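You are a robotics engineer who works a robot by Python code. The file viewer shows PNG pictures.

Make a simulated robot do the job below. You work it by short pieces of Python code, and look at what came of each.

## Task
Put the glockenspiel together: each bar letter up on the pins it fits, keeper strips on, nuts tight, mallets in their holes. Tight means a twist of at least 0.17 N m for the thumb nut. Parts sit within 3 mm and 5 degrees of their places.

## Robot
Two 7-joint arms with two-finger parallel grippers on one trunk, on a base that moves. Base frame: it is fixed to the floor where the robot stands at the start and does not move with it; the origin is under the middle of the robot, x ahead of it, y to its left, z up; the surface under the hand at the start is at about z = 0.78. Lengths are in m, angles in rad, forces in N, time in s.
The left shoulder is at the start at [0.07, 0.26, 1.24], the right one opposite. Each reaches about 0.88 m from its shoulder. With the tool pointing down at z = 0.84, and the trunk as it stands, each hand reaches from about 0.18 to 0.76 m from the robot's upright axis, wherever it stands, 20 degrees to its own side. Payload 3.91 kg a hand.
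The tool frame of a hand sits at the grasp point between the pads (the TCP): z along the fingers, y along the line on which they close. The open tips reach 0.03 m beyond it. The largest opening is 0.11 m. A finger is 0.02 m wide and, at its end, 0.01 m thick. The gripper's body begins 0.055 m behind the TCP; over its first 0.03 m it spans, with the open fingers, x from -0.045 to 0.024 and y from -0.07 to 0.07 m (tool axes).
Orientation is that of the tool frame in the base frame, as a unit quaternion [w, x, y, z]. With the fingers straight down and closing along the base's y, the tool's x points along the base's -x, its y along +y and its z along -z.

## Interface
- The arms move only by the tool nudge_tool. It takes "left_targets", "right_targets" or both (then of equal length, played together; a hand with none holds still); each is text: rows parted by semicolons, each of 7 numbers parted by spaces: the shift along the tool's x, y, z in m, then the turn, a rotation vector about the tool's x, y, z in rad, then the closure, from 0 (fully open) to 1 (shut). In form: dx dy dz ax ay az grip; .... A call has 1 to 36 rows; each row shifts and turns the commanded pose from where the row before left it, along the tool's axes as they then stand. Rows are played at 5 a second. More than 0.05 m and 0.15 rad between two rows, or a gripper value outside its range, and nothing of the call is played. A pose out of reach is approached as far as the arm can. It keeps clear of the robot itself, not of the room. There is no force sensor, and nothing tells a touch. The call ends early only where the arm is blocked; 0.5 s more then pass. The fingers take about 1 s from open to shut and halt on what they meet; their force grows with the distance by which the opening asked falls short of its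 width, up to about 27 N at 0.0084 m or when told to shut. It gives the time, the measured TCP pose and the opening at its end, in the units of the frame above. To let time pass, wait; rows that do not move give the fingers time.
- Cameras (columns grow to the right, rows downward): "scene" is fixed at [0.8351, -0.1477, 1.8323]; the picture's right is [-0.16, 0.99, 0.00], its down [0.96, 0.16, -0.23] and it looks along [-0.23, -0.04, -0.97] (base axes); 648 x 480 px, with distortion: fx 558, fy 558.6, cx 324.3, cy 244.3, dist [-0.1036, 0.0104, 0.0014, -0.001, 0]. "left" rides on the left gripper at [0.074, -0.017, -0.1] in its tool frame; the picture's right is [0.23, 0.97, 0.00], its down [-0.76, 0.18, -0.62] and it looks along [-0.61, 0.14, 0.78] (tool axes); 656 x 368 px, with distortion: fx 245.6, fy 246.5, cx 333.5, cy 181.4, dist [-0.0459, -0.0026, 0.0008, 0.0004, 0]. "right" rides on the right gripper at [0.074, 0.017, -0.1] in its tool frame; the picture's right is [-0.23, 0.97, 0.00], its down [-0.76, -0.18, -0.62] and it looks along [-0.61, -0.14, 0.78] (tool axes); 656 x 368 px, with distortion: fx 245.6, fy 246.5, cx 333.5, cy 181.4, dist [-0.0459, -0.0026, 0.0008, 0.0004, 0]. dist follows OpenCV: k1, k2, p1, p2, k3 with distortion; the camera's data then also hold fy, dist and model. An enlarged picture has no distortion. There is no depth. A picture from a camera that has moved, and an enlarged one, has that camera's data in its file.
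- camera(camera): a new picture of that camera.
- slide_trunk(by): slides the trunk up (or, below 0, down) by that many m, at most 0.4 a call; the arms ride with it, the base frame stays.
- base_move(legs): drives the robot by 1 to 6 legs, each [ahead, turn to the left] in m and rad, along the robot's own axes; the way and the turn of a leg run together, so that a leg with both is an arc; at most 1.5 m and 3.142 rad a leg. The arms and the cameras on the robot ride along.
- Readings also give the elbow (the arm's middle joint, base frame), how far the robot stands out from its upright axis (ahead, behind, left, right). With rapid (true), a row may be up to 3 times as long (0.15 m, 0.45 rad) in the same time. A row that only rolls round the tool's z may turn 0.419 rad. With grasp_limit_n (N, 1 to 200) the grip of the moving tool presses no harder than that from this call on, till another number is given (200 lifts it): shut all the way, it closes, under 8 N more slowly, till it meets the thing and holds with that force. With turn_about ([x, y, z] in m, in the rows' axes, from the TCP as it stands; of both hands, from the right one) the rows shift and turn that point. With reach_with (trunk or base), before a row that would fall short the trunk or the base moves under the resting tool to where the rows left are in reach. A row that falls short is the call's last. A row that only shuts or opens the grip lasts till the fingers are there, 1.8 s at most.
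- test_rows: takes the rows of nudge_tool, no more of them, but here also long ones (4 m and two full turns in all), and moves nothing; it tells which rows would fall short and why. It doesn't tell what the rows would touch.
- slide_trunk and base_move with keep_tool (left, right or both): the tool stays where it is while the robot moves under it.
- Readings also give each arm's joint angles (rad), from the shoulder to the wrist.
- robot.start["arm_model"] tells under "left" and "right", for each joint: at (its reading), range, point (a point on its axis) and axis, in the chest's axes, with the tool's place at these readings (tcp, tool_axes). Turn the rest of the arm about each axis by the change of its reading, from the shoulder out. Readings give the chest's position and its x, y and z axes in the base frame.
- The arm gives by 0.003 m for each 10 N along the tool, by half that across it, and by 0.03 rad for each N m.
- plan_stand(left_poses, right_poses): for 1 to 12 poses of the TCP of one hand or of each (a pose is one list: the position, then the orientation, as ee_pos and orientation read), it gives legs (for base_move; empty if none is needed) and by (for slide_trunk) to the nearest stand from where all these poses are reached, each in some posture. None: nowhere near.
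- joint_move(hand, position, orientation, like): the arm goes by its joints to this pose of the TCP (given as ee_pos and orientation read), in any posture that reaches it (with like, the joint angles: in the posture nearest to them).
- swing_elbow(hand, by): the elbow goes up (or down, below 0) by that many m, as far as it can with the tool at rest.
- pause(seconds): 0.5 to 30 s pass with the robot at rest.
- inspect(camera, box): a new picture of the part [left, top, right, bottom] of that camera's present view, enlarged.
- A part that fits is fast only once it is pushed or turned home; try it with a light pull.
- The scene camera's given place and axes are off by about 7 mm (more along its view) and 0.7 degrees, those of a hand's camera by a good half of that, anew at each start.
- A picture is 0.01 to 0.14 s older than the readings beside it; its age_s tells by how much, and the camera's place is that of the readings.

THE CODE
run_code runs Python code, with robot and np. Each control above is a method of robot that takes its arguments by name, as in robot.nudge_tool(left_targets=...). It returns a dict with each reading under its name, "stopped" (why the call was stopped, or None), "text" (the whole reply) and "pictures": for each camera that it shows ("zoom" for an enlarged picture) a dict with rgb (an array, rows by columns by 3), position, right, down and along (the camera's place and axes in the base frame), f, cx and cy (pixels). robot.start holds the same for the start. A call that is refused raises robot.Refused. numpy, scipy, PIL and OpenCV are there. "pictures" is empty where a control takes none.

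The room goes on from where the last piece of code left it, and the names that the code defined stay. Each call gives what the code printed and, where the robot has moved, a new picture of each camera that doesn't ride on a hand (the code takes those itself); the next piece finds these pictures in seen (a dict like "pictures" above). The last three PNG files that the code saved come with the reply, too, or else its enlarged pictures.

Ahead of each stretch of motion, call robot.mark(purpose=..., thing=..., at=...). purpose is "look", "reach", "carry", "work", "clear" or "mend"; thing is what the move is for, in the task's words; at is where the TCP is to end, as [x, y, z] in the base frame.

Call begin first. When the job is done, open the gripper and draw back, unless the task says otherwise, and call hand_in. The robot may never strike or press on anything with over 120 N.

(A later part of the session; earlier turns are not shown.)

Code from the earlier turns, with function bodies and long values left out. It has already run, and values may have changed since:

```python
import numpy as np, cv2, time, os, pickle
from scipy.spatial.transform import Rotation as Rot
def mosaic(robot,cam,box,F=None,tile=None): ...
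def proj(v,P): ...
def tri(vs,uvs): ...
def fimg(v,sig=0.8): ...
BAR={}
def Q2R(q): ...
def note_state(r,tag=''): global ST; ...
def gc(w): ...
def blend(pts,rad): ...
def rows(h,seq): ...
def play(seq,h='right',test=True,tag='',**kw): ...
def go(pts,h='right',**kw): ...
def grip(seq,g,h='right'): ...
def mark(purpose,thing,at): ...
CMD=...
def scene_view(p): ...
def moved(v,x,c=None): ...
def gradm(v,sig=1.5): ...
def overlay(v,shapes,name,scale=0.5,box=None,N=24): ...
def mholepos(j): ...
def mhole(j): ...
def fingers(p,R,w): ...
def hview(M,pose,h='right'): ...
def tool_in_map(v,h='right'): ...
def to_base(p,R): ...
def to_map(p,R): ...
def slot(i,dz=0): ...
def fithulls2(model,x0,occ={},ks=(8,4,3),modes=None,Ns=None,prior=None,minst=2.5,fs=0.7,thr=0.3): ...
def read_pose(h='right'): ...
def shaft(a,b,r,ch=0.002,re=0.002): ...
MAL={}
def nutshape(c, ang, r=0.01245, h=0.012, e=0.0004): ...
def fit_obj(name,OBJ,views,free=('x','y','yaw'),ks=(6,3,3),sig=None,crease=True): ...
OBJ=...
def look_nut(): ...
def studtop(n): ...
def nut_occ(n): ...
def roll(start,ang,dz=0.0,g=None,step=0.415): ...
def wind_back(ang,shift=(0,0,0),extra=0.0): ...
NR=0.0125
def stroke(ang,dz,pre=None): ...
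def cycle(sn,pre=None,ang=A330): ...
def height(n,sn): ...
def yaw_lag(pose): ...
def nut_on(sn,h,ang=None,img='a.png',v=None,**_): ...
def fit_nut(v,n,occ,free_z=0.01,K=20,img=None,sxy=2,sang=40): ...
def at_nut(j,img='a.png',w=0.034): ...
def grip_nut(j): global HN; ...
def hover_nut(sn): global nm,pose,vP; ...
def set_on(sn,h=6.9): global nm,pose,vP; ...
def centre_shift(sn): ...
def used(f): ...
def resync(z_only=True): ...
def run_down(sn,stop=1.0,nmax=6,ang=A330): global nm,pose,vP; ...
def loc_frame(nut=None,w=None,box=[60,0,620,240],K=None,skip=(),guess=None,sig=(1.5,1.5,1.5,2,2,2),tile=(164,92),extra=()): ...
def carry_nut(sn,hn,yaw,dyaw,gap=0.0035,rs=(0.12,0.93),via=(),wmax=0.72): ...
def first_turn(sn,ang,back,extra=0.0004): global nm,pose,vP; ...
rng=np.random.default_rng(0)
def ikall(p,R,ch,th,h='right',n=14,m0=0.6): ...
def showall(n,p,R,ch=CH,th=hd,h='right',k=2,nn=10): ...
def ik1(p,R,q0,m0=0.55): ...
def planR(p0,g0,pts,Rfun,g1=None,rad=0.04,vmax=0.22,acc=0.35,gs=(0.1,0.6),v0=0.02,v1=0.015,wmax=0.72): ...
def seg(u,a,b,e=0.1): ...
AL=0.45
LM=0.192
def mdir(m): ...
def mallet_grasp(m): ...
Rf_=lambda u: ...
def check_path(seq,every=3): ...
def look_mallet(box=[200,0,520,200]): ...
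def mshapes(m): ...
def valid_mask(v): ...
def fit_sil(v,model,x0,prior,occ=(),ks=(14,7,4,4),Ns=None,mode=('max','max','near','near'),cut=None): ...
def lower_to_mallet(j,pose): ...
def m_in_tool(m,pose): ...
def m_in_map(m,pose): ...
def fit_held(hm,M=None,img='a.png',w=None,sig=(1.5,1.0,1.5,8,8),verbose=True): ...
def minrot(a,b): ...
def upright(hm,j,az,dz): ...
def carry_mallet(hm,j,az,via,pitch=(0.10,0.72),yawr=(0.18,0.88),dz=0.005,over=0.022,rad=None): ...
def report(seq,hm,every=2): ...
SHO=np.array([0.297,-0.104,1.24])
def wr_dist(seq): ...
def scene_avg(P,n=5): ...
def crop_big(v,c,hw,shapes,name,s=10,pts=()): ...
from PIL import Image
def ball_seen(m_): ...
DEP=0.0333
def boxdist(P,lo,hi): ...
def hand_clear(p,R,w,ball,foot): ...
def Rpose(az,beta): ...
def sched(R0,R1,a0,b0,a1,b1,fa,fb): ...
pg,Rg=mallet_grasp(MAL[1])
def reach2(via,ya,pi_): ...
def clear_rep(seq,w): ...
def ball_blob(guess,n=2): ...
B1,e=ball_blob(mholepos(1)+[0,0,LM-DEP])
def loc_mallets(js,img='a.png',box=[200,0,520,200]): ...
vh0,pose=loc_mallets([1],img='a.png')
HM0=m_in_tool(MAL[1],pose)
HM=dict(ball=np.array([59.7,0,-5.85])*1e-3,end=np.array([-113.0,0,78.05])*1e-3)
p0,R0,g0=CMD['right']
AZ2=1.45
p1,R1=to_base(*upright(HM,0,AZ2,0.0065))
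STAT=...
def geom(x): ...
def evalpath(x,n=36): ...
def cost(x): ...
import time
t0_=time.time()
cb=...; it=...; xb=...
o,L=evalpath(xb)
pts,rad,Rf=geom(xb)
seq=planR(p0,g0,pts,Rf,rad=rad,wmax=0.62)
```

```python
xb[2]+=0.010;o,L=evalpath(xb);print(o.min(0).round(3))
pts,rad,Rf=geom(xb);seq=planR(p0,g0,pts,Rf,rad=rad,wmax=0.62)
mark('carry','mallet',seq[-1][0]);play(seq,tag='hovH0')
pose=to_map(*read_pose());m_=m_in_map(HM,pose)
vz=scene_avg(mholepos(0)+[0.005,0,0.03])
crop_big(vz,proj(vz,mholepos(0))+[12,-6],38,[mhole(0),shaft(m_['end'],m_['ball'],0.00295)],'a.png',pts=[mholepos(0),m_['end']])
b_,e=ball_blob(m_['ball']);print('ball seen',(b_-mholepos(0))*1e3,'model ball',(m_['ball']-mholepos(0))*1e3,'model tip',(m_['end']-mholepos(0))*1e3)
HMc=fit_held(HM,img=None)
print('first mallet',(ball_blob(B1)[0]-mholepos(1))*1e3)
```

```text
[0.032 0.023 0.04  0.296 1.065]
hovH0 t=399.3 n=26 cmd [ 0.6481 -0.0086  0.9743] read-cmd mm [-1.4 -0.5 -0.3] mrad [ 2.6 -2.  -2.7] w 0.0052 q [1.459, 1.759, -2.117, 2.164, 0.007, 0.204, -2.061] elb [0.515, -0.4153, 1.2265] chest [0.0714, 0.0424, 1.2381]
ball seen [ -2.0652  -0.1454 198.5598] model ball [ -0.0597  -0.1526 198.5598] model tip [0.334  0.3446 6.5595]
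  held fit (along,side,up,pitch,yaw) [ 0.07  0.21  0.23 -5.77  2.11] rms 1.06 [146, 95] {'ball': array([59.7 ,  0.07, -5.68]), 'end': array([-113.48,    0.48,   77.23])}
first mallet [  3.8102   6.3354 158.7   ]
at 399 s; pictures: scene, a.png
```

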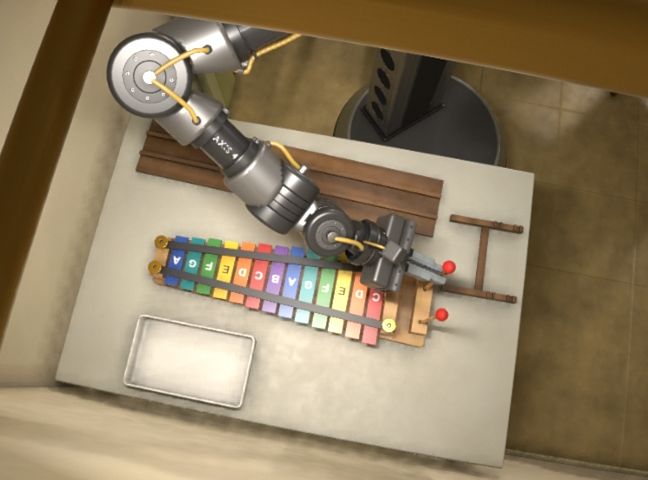

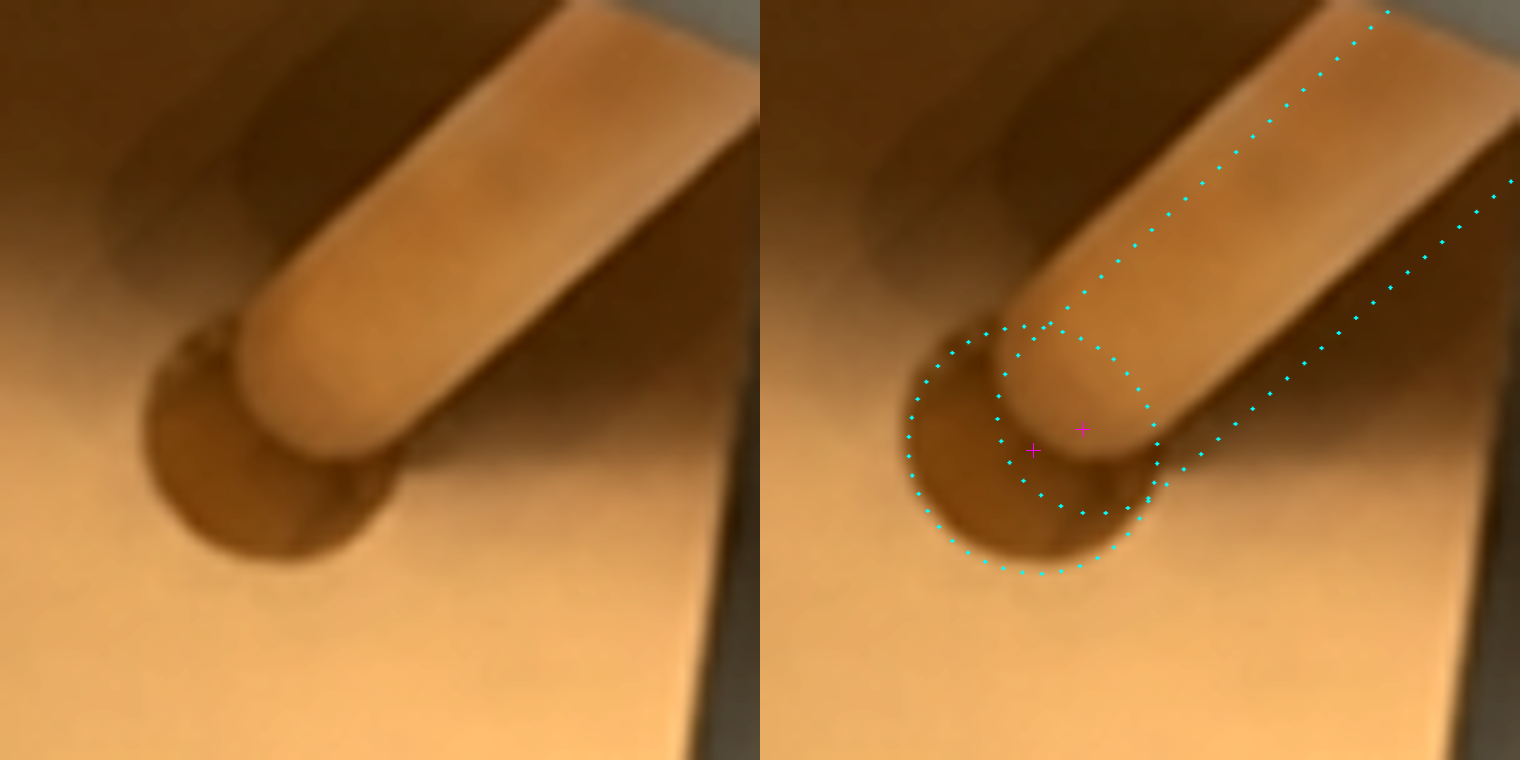

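```python
p0,R0,g0=CMD['right'];tipb=p0+R0@HM['end'];dR=Rot.from_rotvec([0,0.003,0]).as_matrix();R=dR@R0;pe=tipb+[0.0009,-0.00015,0]-R@HM['end']
seq=[(pe+[0,0,-z_],R,g0) for z_ in(0.0015,0.005,0.010,0.017,0.025,0.032,0.036,0.0378)]
mark('carry','mallet',seq[-1][0]);play(seq,tag='inH0')
HMc=fit_held(HM,img=None)
pose=to_map(*read_pose());m_=m_in_map(HM,pose)
b_,e=ball_blob(m_['ball']);print('ball seen',(b_-mholepos(0))*1e3,'model ball',(m_['ball']-mholepos(0))*1e3,'model tip',(m_['end']-mholepos(0))*1e3)
vz=scene_avg(mholepos(0)+[0.005,0,0.03],3)
crop_big(vz,proj(vz,mholepos(0))+[12,-6],38,[mhole(0)],'a.png')
```

```text
inH0 t=401.2 n=8 cmd [ 0.6494 -0.0087  0.9365] read-cmd mm [-0.9 -1.1 -0. ] mrad [-1.3 -4.8 -2.6] w 0.0052 q [1.361, 1.665, -2.211, 2.086, 0.194, 0.216, -2.107] elb [0.539, -0.3932, 1.226] chest [0.071, 0.0422, 1.2407]
  held fit (along,side,up,pitch,yaw) [ 0.12  0.07 -0.32  1.6   0.09] rms 0.94 [146, 95] {'ball': array([59.69,  0.07, -5.6 ]), 'end': array([-112.88,    0.08,   78.57])}
ball seen [ -0.8412  -0.5067 160.6847] model ball [  1.2132  -0.1176 160.6847] model tip [  1.5593  -0.3674 -31.3162]
at 401 s; pictures: scene, a.png
```

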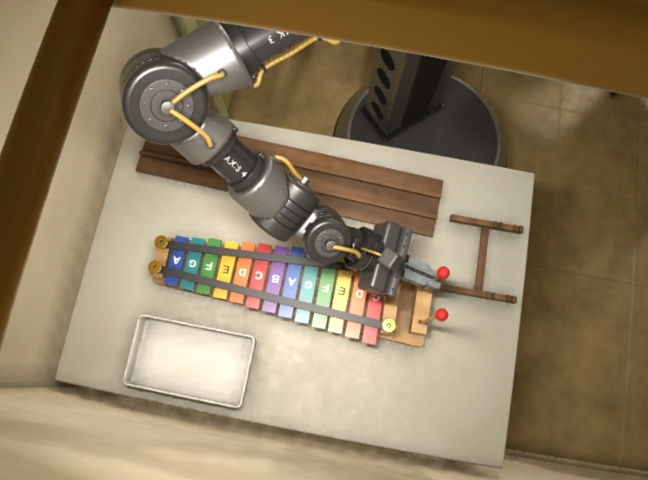

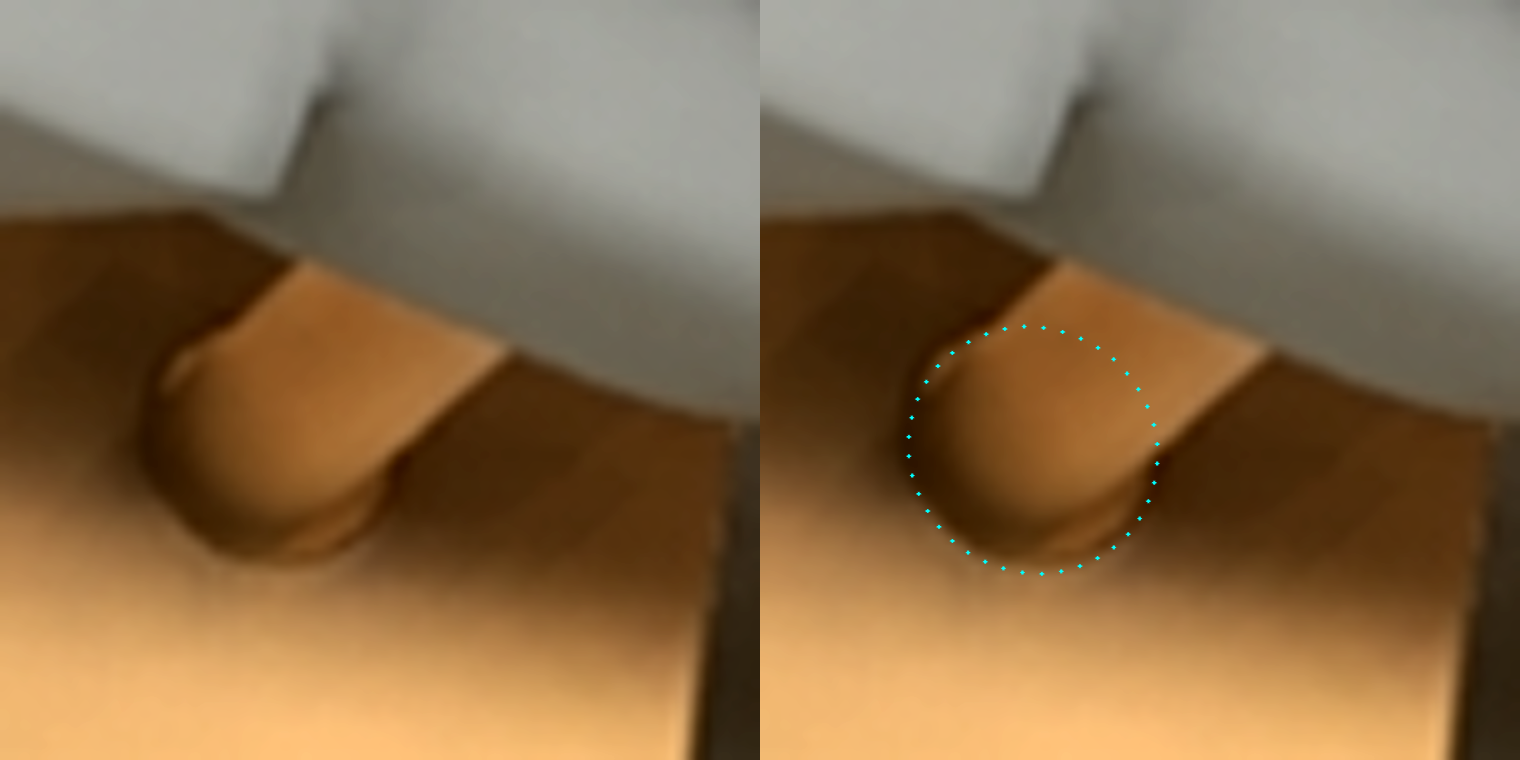

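```python
p0,R0,g0=CMD['right']
seq=[(p0+[0.0002,0.0001,-0.0018],R0,g0)]
mark('carry','mallet',seq[-1][0]);play(seq,tag='downH0')
HMc=fit_held(HM,img=None)
pose=to_map(*read_pose());m_=m_in_map(HM,pose)
b_,e=ball_blob(m_['ball']);print('ball seen',(b_-mholepos(0))*1e3)
mark('clear','mallet',CMD['right'][0]);play(grip([],gc(0.030)),tag='relH0',test=False)
B0,e=ball_blob(mholepos(0)+[0,0,LM-DEP]);d_=(B0-mholepos(0))*1e3;print('ball vs hole axis',d_,e,'lean deg',np.degrees(np.hypot(*d_[:2])/(192-16.6)))
Mh=look_mallet([220,0,470,200]);Image.fromarray(Mh['rgb']).resize((Mh['rgb'].shape[1]//2,Mh['rgb'].shape[0]//2)).save('a.png')
```

```text
downH0 t=401.7 n=1 cmd [ 0.6496 -0.0086  0.9347] read-cmd mm [-0.9 -0.1 -0.2] mrad [ 2.6 -5.  -2.7] w 0.0052 q [1.356, 1.656, -2.217, 2.08, 0.204, 0.215, -2.107] elb [0.5436, -0.3956, 1.2226] chest [0.0709, 0.0422, 1.2407]
  held fit (along,side,up,pitch,yaw) [ 0.11  0.09 -0.27  0.81 -0.08] rms 1.02 [146, 95] {'ball': array([59.7 ,  0.09, -5.61]), 'end': array([-112.93,    0.08,   78.43])}
ball seen [ -0.7338   0.3603 158.9652]
relH0 t=402.5 n=1 cmd [ 0.6496 -0.0086  0.9347] read-cmd mm [-0.6 -0.3 -0.5] mrad [ 2.6 -5.  -2.7] w 0.0305 q [1.356, 1.656, -2.217, 2.079, 0.206, 0.216, -2.105] elb [0.5414, -0.39, 1.2266] chest [0.0708, 0.0421, 1.2406]
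ball vs hole axis [ -5.6715  -0.8849 158.7   ] 0.30611562949877485 lean deg 1.8750482157071748
at 403 s; pictures: scene, a.png
```

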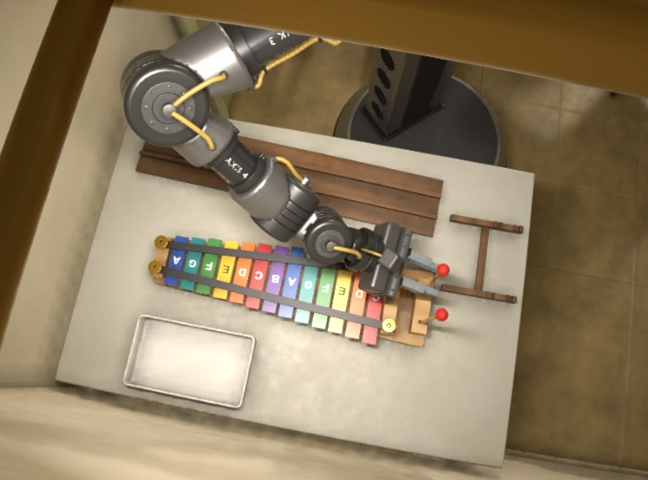

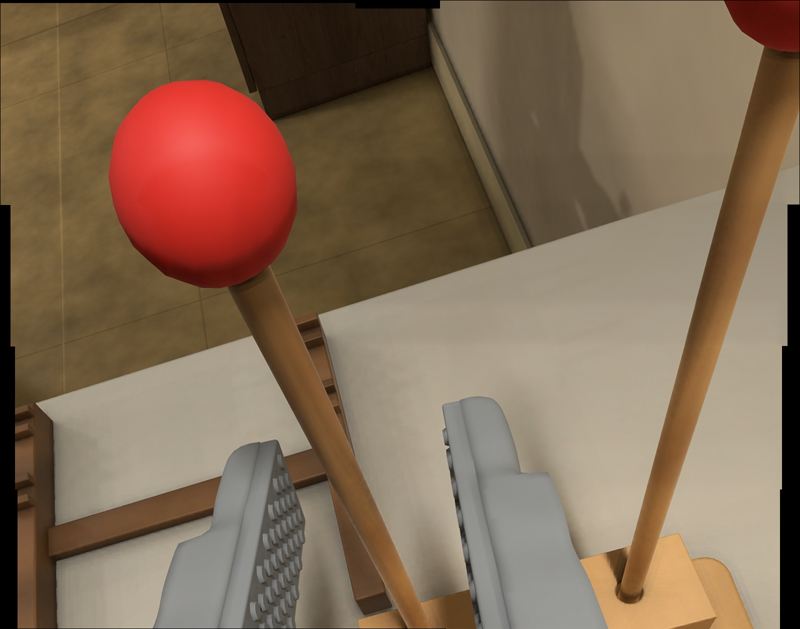

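```python
p0,R0,g0=CMD['right'];pe=np.array([0.575,-0.125,1.02])
seq=go([p0-R0[:,2]*0.06,pe],g1=0.0,rad=[(0.03,0.05)],gs=(0.4,0.95))
ws=[0.11*(1-s_[2]) for s_ in seq]
print(len(seq),[int(1e3*min(hand_clear(*to_map(s_[0],s_[1]),w_,B0,mholepos(0)).min(),hand_clear(*to_map(s_[0],s_[1]),w_,B1,mholepos(1)).min())) for s_,w_ in zip(seq,ws)])
mark('clear','mallet',pe);play(seq,tag='away')
Ms_=mosaic(robot,'scene',[135,205,535,365]);vF=scene_view(Ms_)
Image.fromarray(vF['rgb']).resize((int(vF['rgb'].shape[1]*0.75),int(vF['rgb'].shape[0]*0.75)),Image.LANCZOS).save('a.png')
Mh=mosaic(robot,'right',[100,0,620,300],tile=(164,92));Image.fromarray(Mh['rgb']).resize((int(Mh['rgb'].shape[1]*0.6),int(Mh['rgb'].shape[0]*0.6)),Image.LANCZOS).save('b.png')
```

```text
9 [7, 15, 30, 46, 58, 74, 89, 99, 104]
away t=404.7 n=9 cmd [ 0.575 -0.125  1.02 ] read-cmd mm [-1.  -1.2 -0.1] mrad [ 3.  -6.1  1.8] w 0.1099 q [1.234, 2.173, -1.951, 2.283, -0.063, 0.492, -2.189] elb [0.3795, -0.4685, 1.2961] chest [0.0705, 0.042, 1.2409]
at 405 s; pictures: scene, a.png, b.png
```

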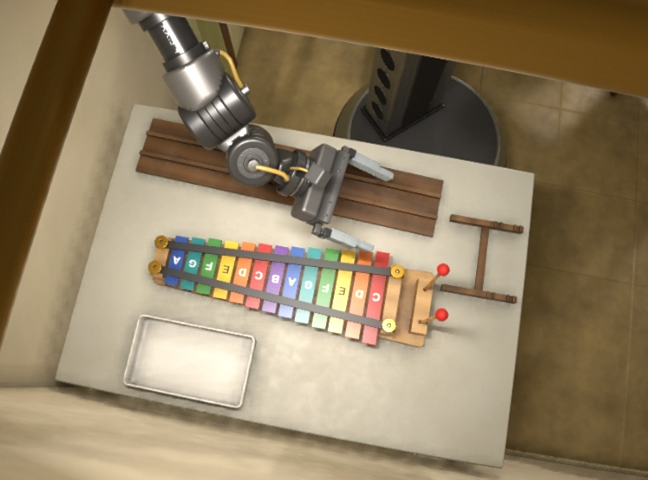

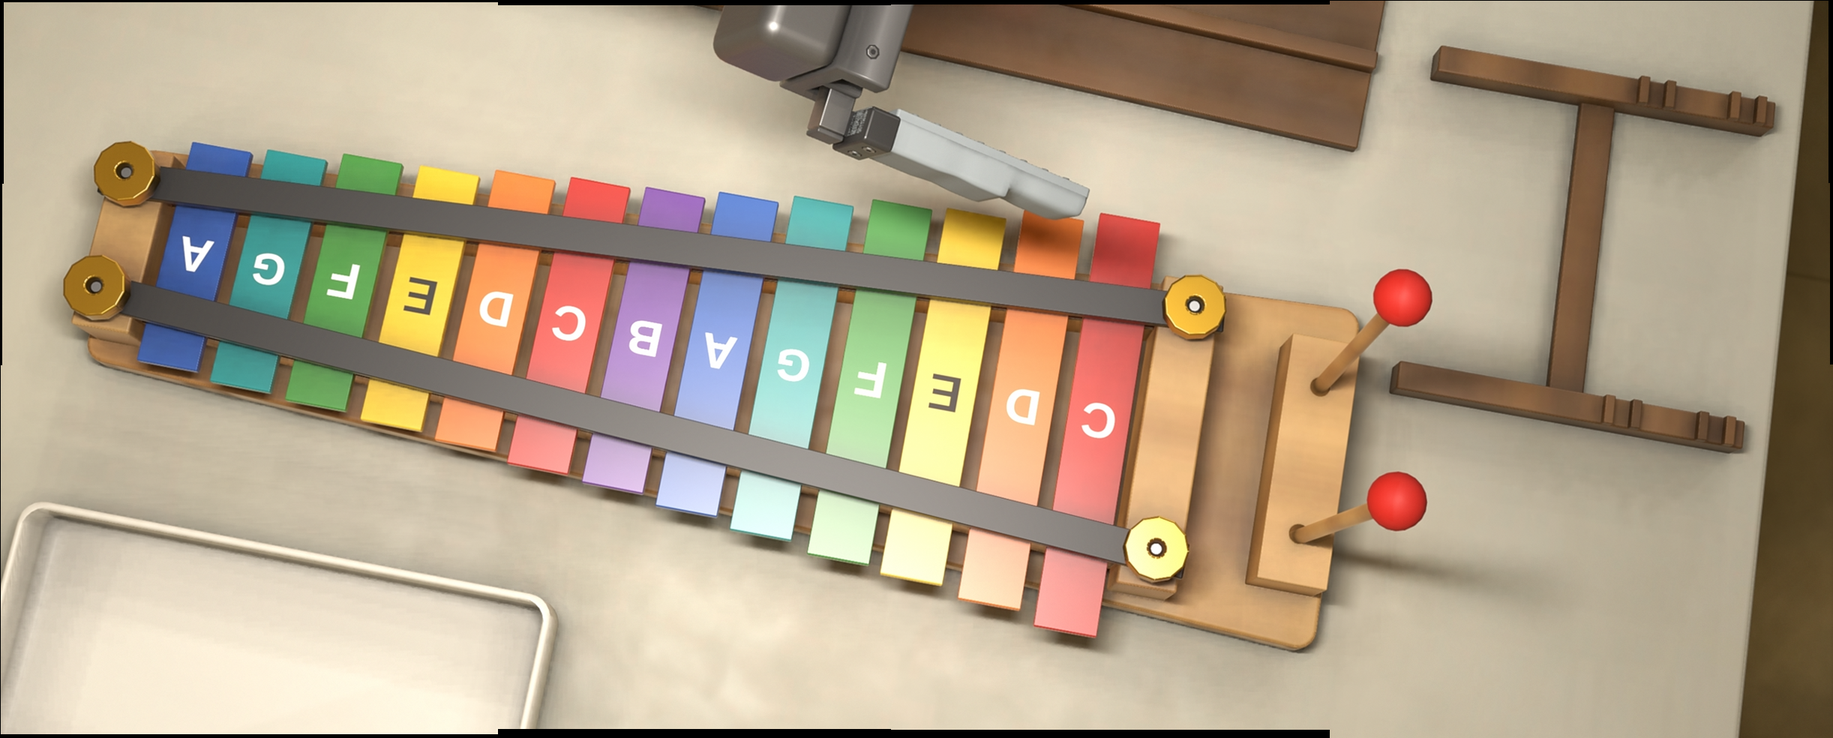

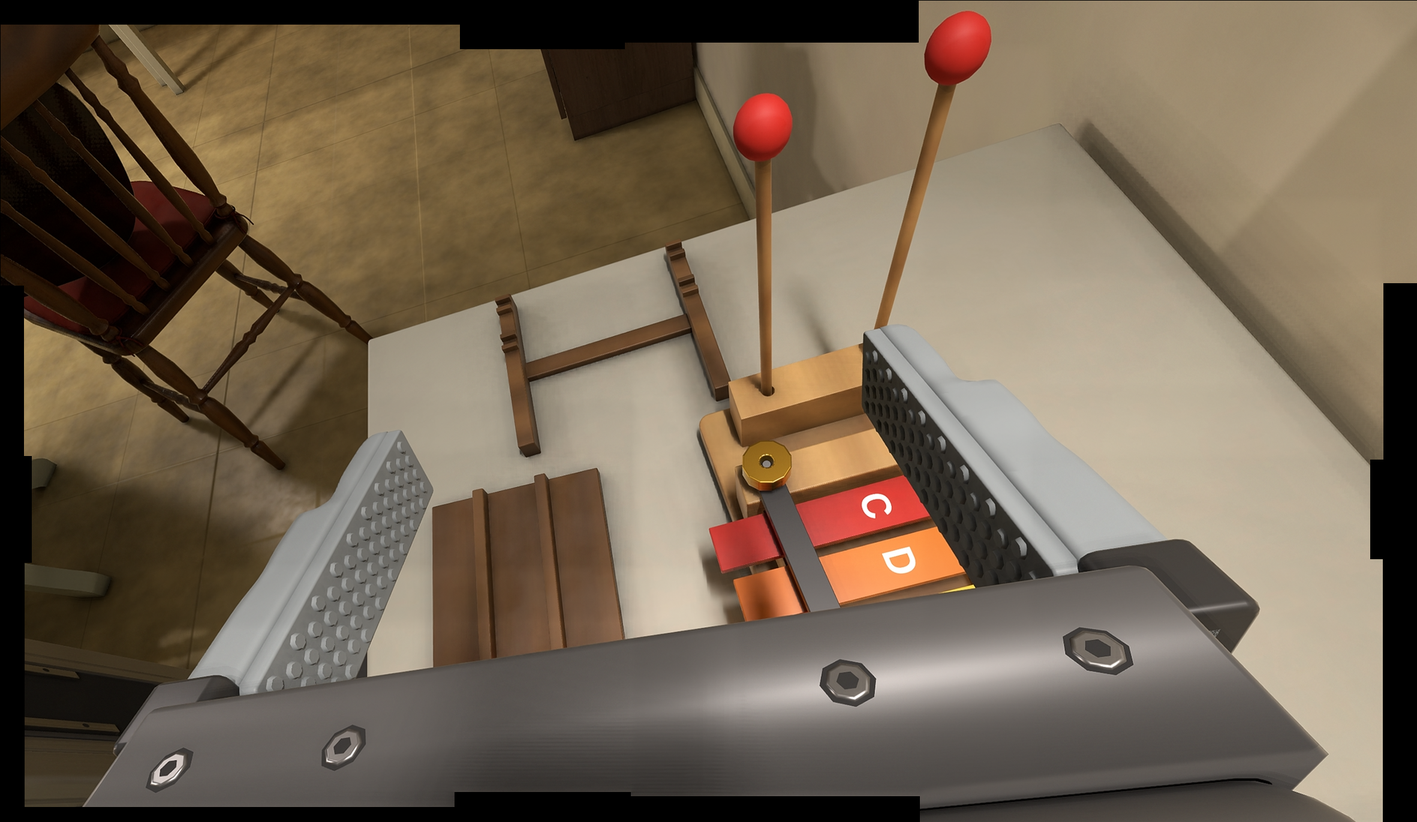

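```python
pose=to_map(np.array(ST['right_ee_pos']),Q2R(ST['right_orientation']));vh=hview(Mh,pose)
for j,B_ in((0,B0),(1,B1)):
    cs,_=ball_blob(B_);im=vh['rgb'].astype(float);red=(im[...,0]>90)&(im[...,0]>2.6*im[...,1])&(im[...,0]>2.6*im[...,2])
    nl,lab,st,cen=cv2.connectedComponentsWithStats(red.astype(np.uint8));u=proj(vh,cs);k=min([k for k in range(1,nl) if st[k,4]>3000],key=lambda k:np.linalg.norm(cen[k]-u))
    c3=tri([vF,vh],[proj(vF,cs),cen[k]]);d_=(c3-mholepos(j))*1e3;print('mallet',j,'ball from hole mouth mm',d_.round(1),'depth %.1f'%(192-d_[2]),'lean %.1f'%np.degrees(np.hypot(*d_[:2])/175.4))
for sn in('Ln','Lf','Rn','Rf'):
    c_=studtop(sn)+[0,0,0.0033];vz=scene_avg(c_,4);fimg(vz);gx,gy=gradm(vz,1.0);sc=[]
    res=[]
    for a0 in np.radians([2,9.5,17,24.5]):
        x,e,Q=fithulls2(lambda x:[(vz,nutshape(c_+np.r_[x[1:3],0]*1e-3,x[0]*1e-3,NR,0.010,0.0005))],[a0*1e3,-0.3,0],{},ks=(4,3,2),modes=['max'],Ns=[120],prior=lambda x:x[1:3]/2);res.append((e,np.degrees(x[0]*1e-3)%30,x[1:].round(2)))
    print(sn,'rms %.2f angle %.1f'%min(res,key=lambda a:a[0])[:2],min(res,key=lambda a:a[0])[2])
O2=dict(OBJ)
for n_ in['C4','D4','E4','F4','G4','A4','B4','C5','D5','E5','F5','G5','A5']:
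    fit_obj(n_,O2,[(vF,[])],free=('x','y','yaw'),sig=[2,2,15]);b_=O2[n_];print('    from its place mm',((b_['c']-slot(BAR[n_]['i']))[:2]*1e3).round(1))
print(ST['left_grip_width'],ST['right_grip_width'])
Image.fromarray(vF['rgb'][::3,::3]).save('a.png')
```

```text
mallet 0 ball from hole mouth mm [ -4.6  -1.6 159.7] depth 32.3 lean 1.6
mallet 1 ball from hole mouth mm [  4.6   5.6 159.5] depth 32.5 lean 2.4
Ln rms 0.32 angle 26.2 [-0.36 -0.17]
Lf rms 0.42 angle 3.4 [ 0.62 -0.34]
Rn rms 0.26 angle 0.3 [-0.02 -0.21]
Rf rms 0.22 angle 28.3 [ 0.13 -0.22]
C4 {'x': 0.18, 'y': -0.05, 'yaw': 1.07} n 158 rms 0.45
    from its place mm [-0.2  0.2]
D4 {'x': -0.23, 'y': -0.05, 'yaw': 1.07} n 142 rms 0.14
    from its place mm [-0.7  0.1]
E4 {'x': -0.21, 'y': -0.06, 'yaw': 0.92} n 141 rms 0.22
    from its place mm [-0.1 -0.5]
F4 {'x': -0.11, 'y': -0.0, 'yaw': 0.26} n 137 rms 0.52
    from its place mm [-0.4  0.4]
G4 {'x': -0.06, 'y': 0.05, 'yaw': 2.71} n 129 rms 0.54
    from its place mm [-0.  -0.6]
A4 {'x': -0.22, 'y': -0.2, 'yaw': 0.16} n 121 rms 0.66
    from its place mm [ 0.1 -0.4]
B4 {'x': 0.04, 'y': -0.21, 'yaw': 0.81} n 114 rms 0.73
    from its place mm [0.1 0.3]
C5 {'x': -0.04, 'y': -0.14, 'yaw': 0.81} n 110 rms 0.74
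    from its place mm [-0.1  0.2]
D5 {'x': -0.1, 'y': 0.0, 'yaw': 0.65} n 101 rms 0.45
    from its place mm [-0.7  0.6]
E5 {'x': -0.07, 'y': 0.04, 'yaw': 1.65} n 84 rms 0.12
    from its place mm [-0.1  0.5]
F5 {'x': 0.35, 'y': -0.02, 'yaw': 3.4} n 93 rms 0.52
    from its place mm [-0.3 -0.4]
G5 {'x': 0.25, 'y': -0.06, 'yaw': 2.13} n 82 rms 0.25
    from its place mm [ 0.8 -0.6]
A5 {'x': 0.25, 'y': 0.01, 'yaw': 1.82} n 74 rms 0.16
    from its place mm [ 0.5 -0.7]
0.1099 0.1099
at 405 s; pictures: a.png
```

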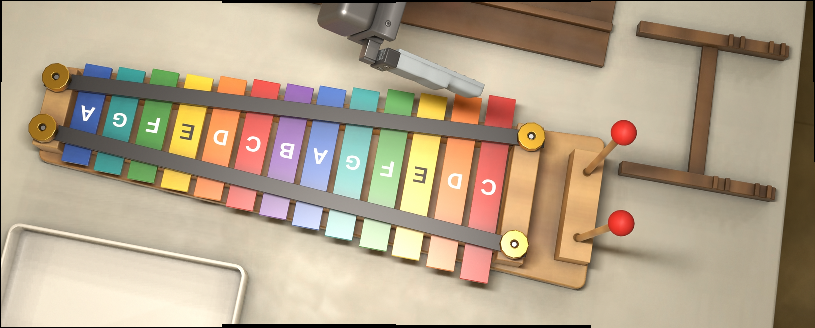

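Request:
hand_in()

```text
Handed in.
```

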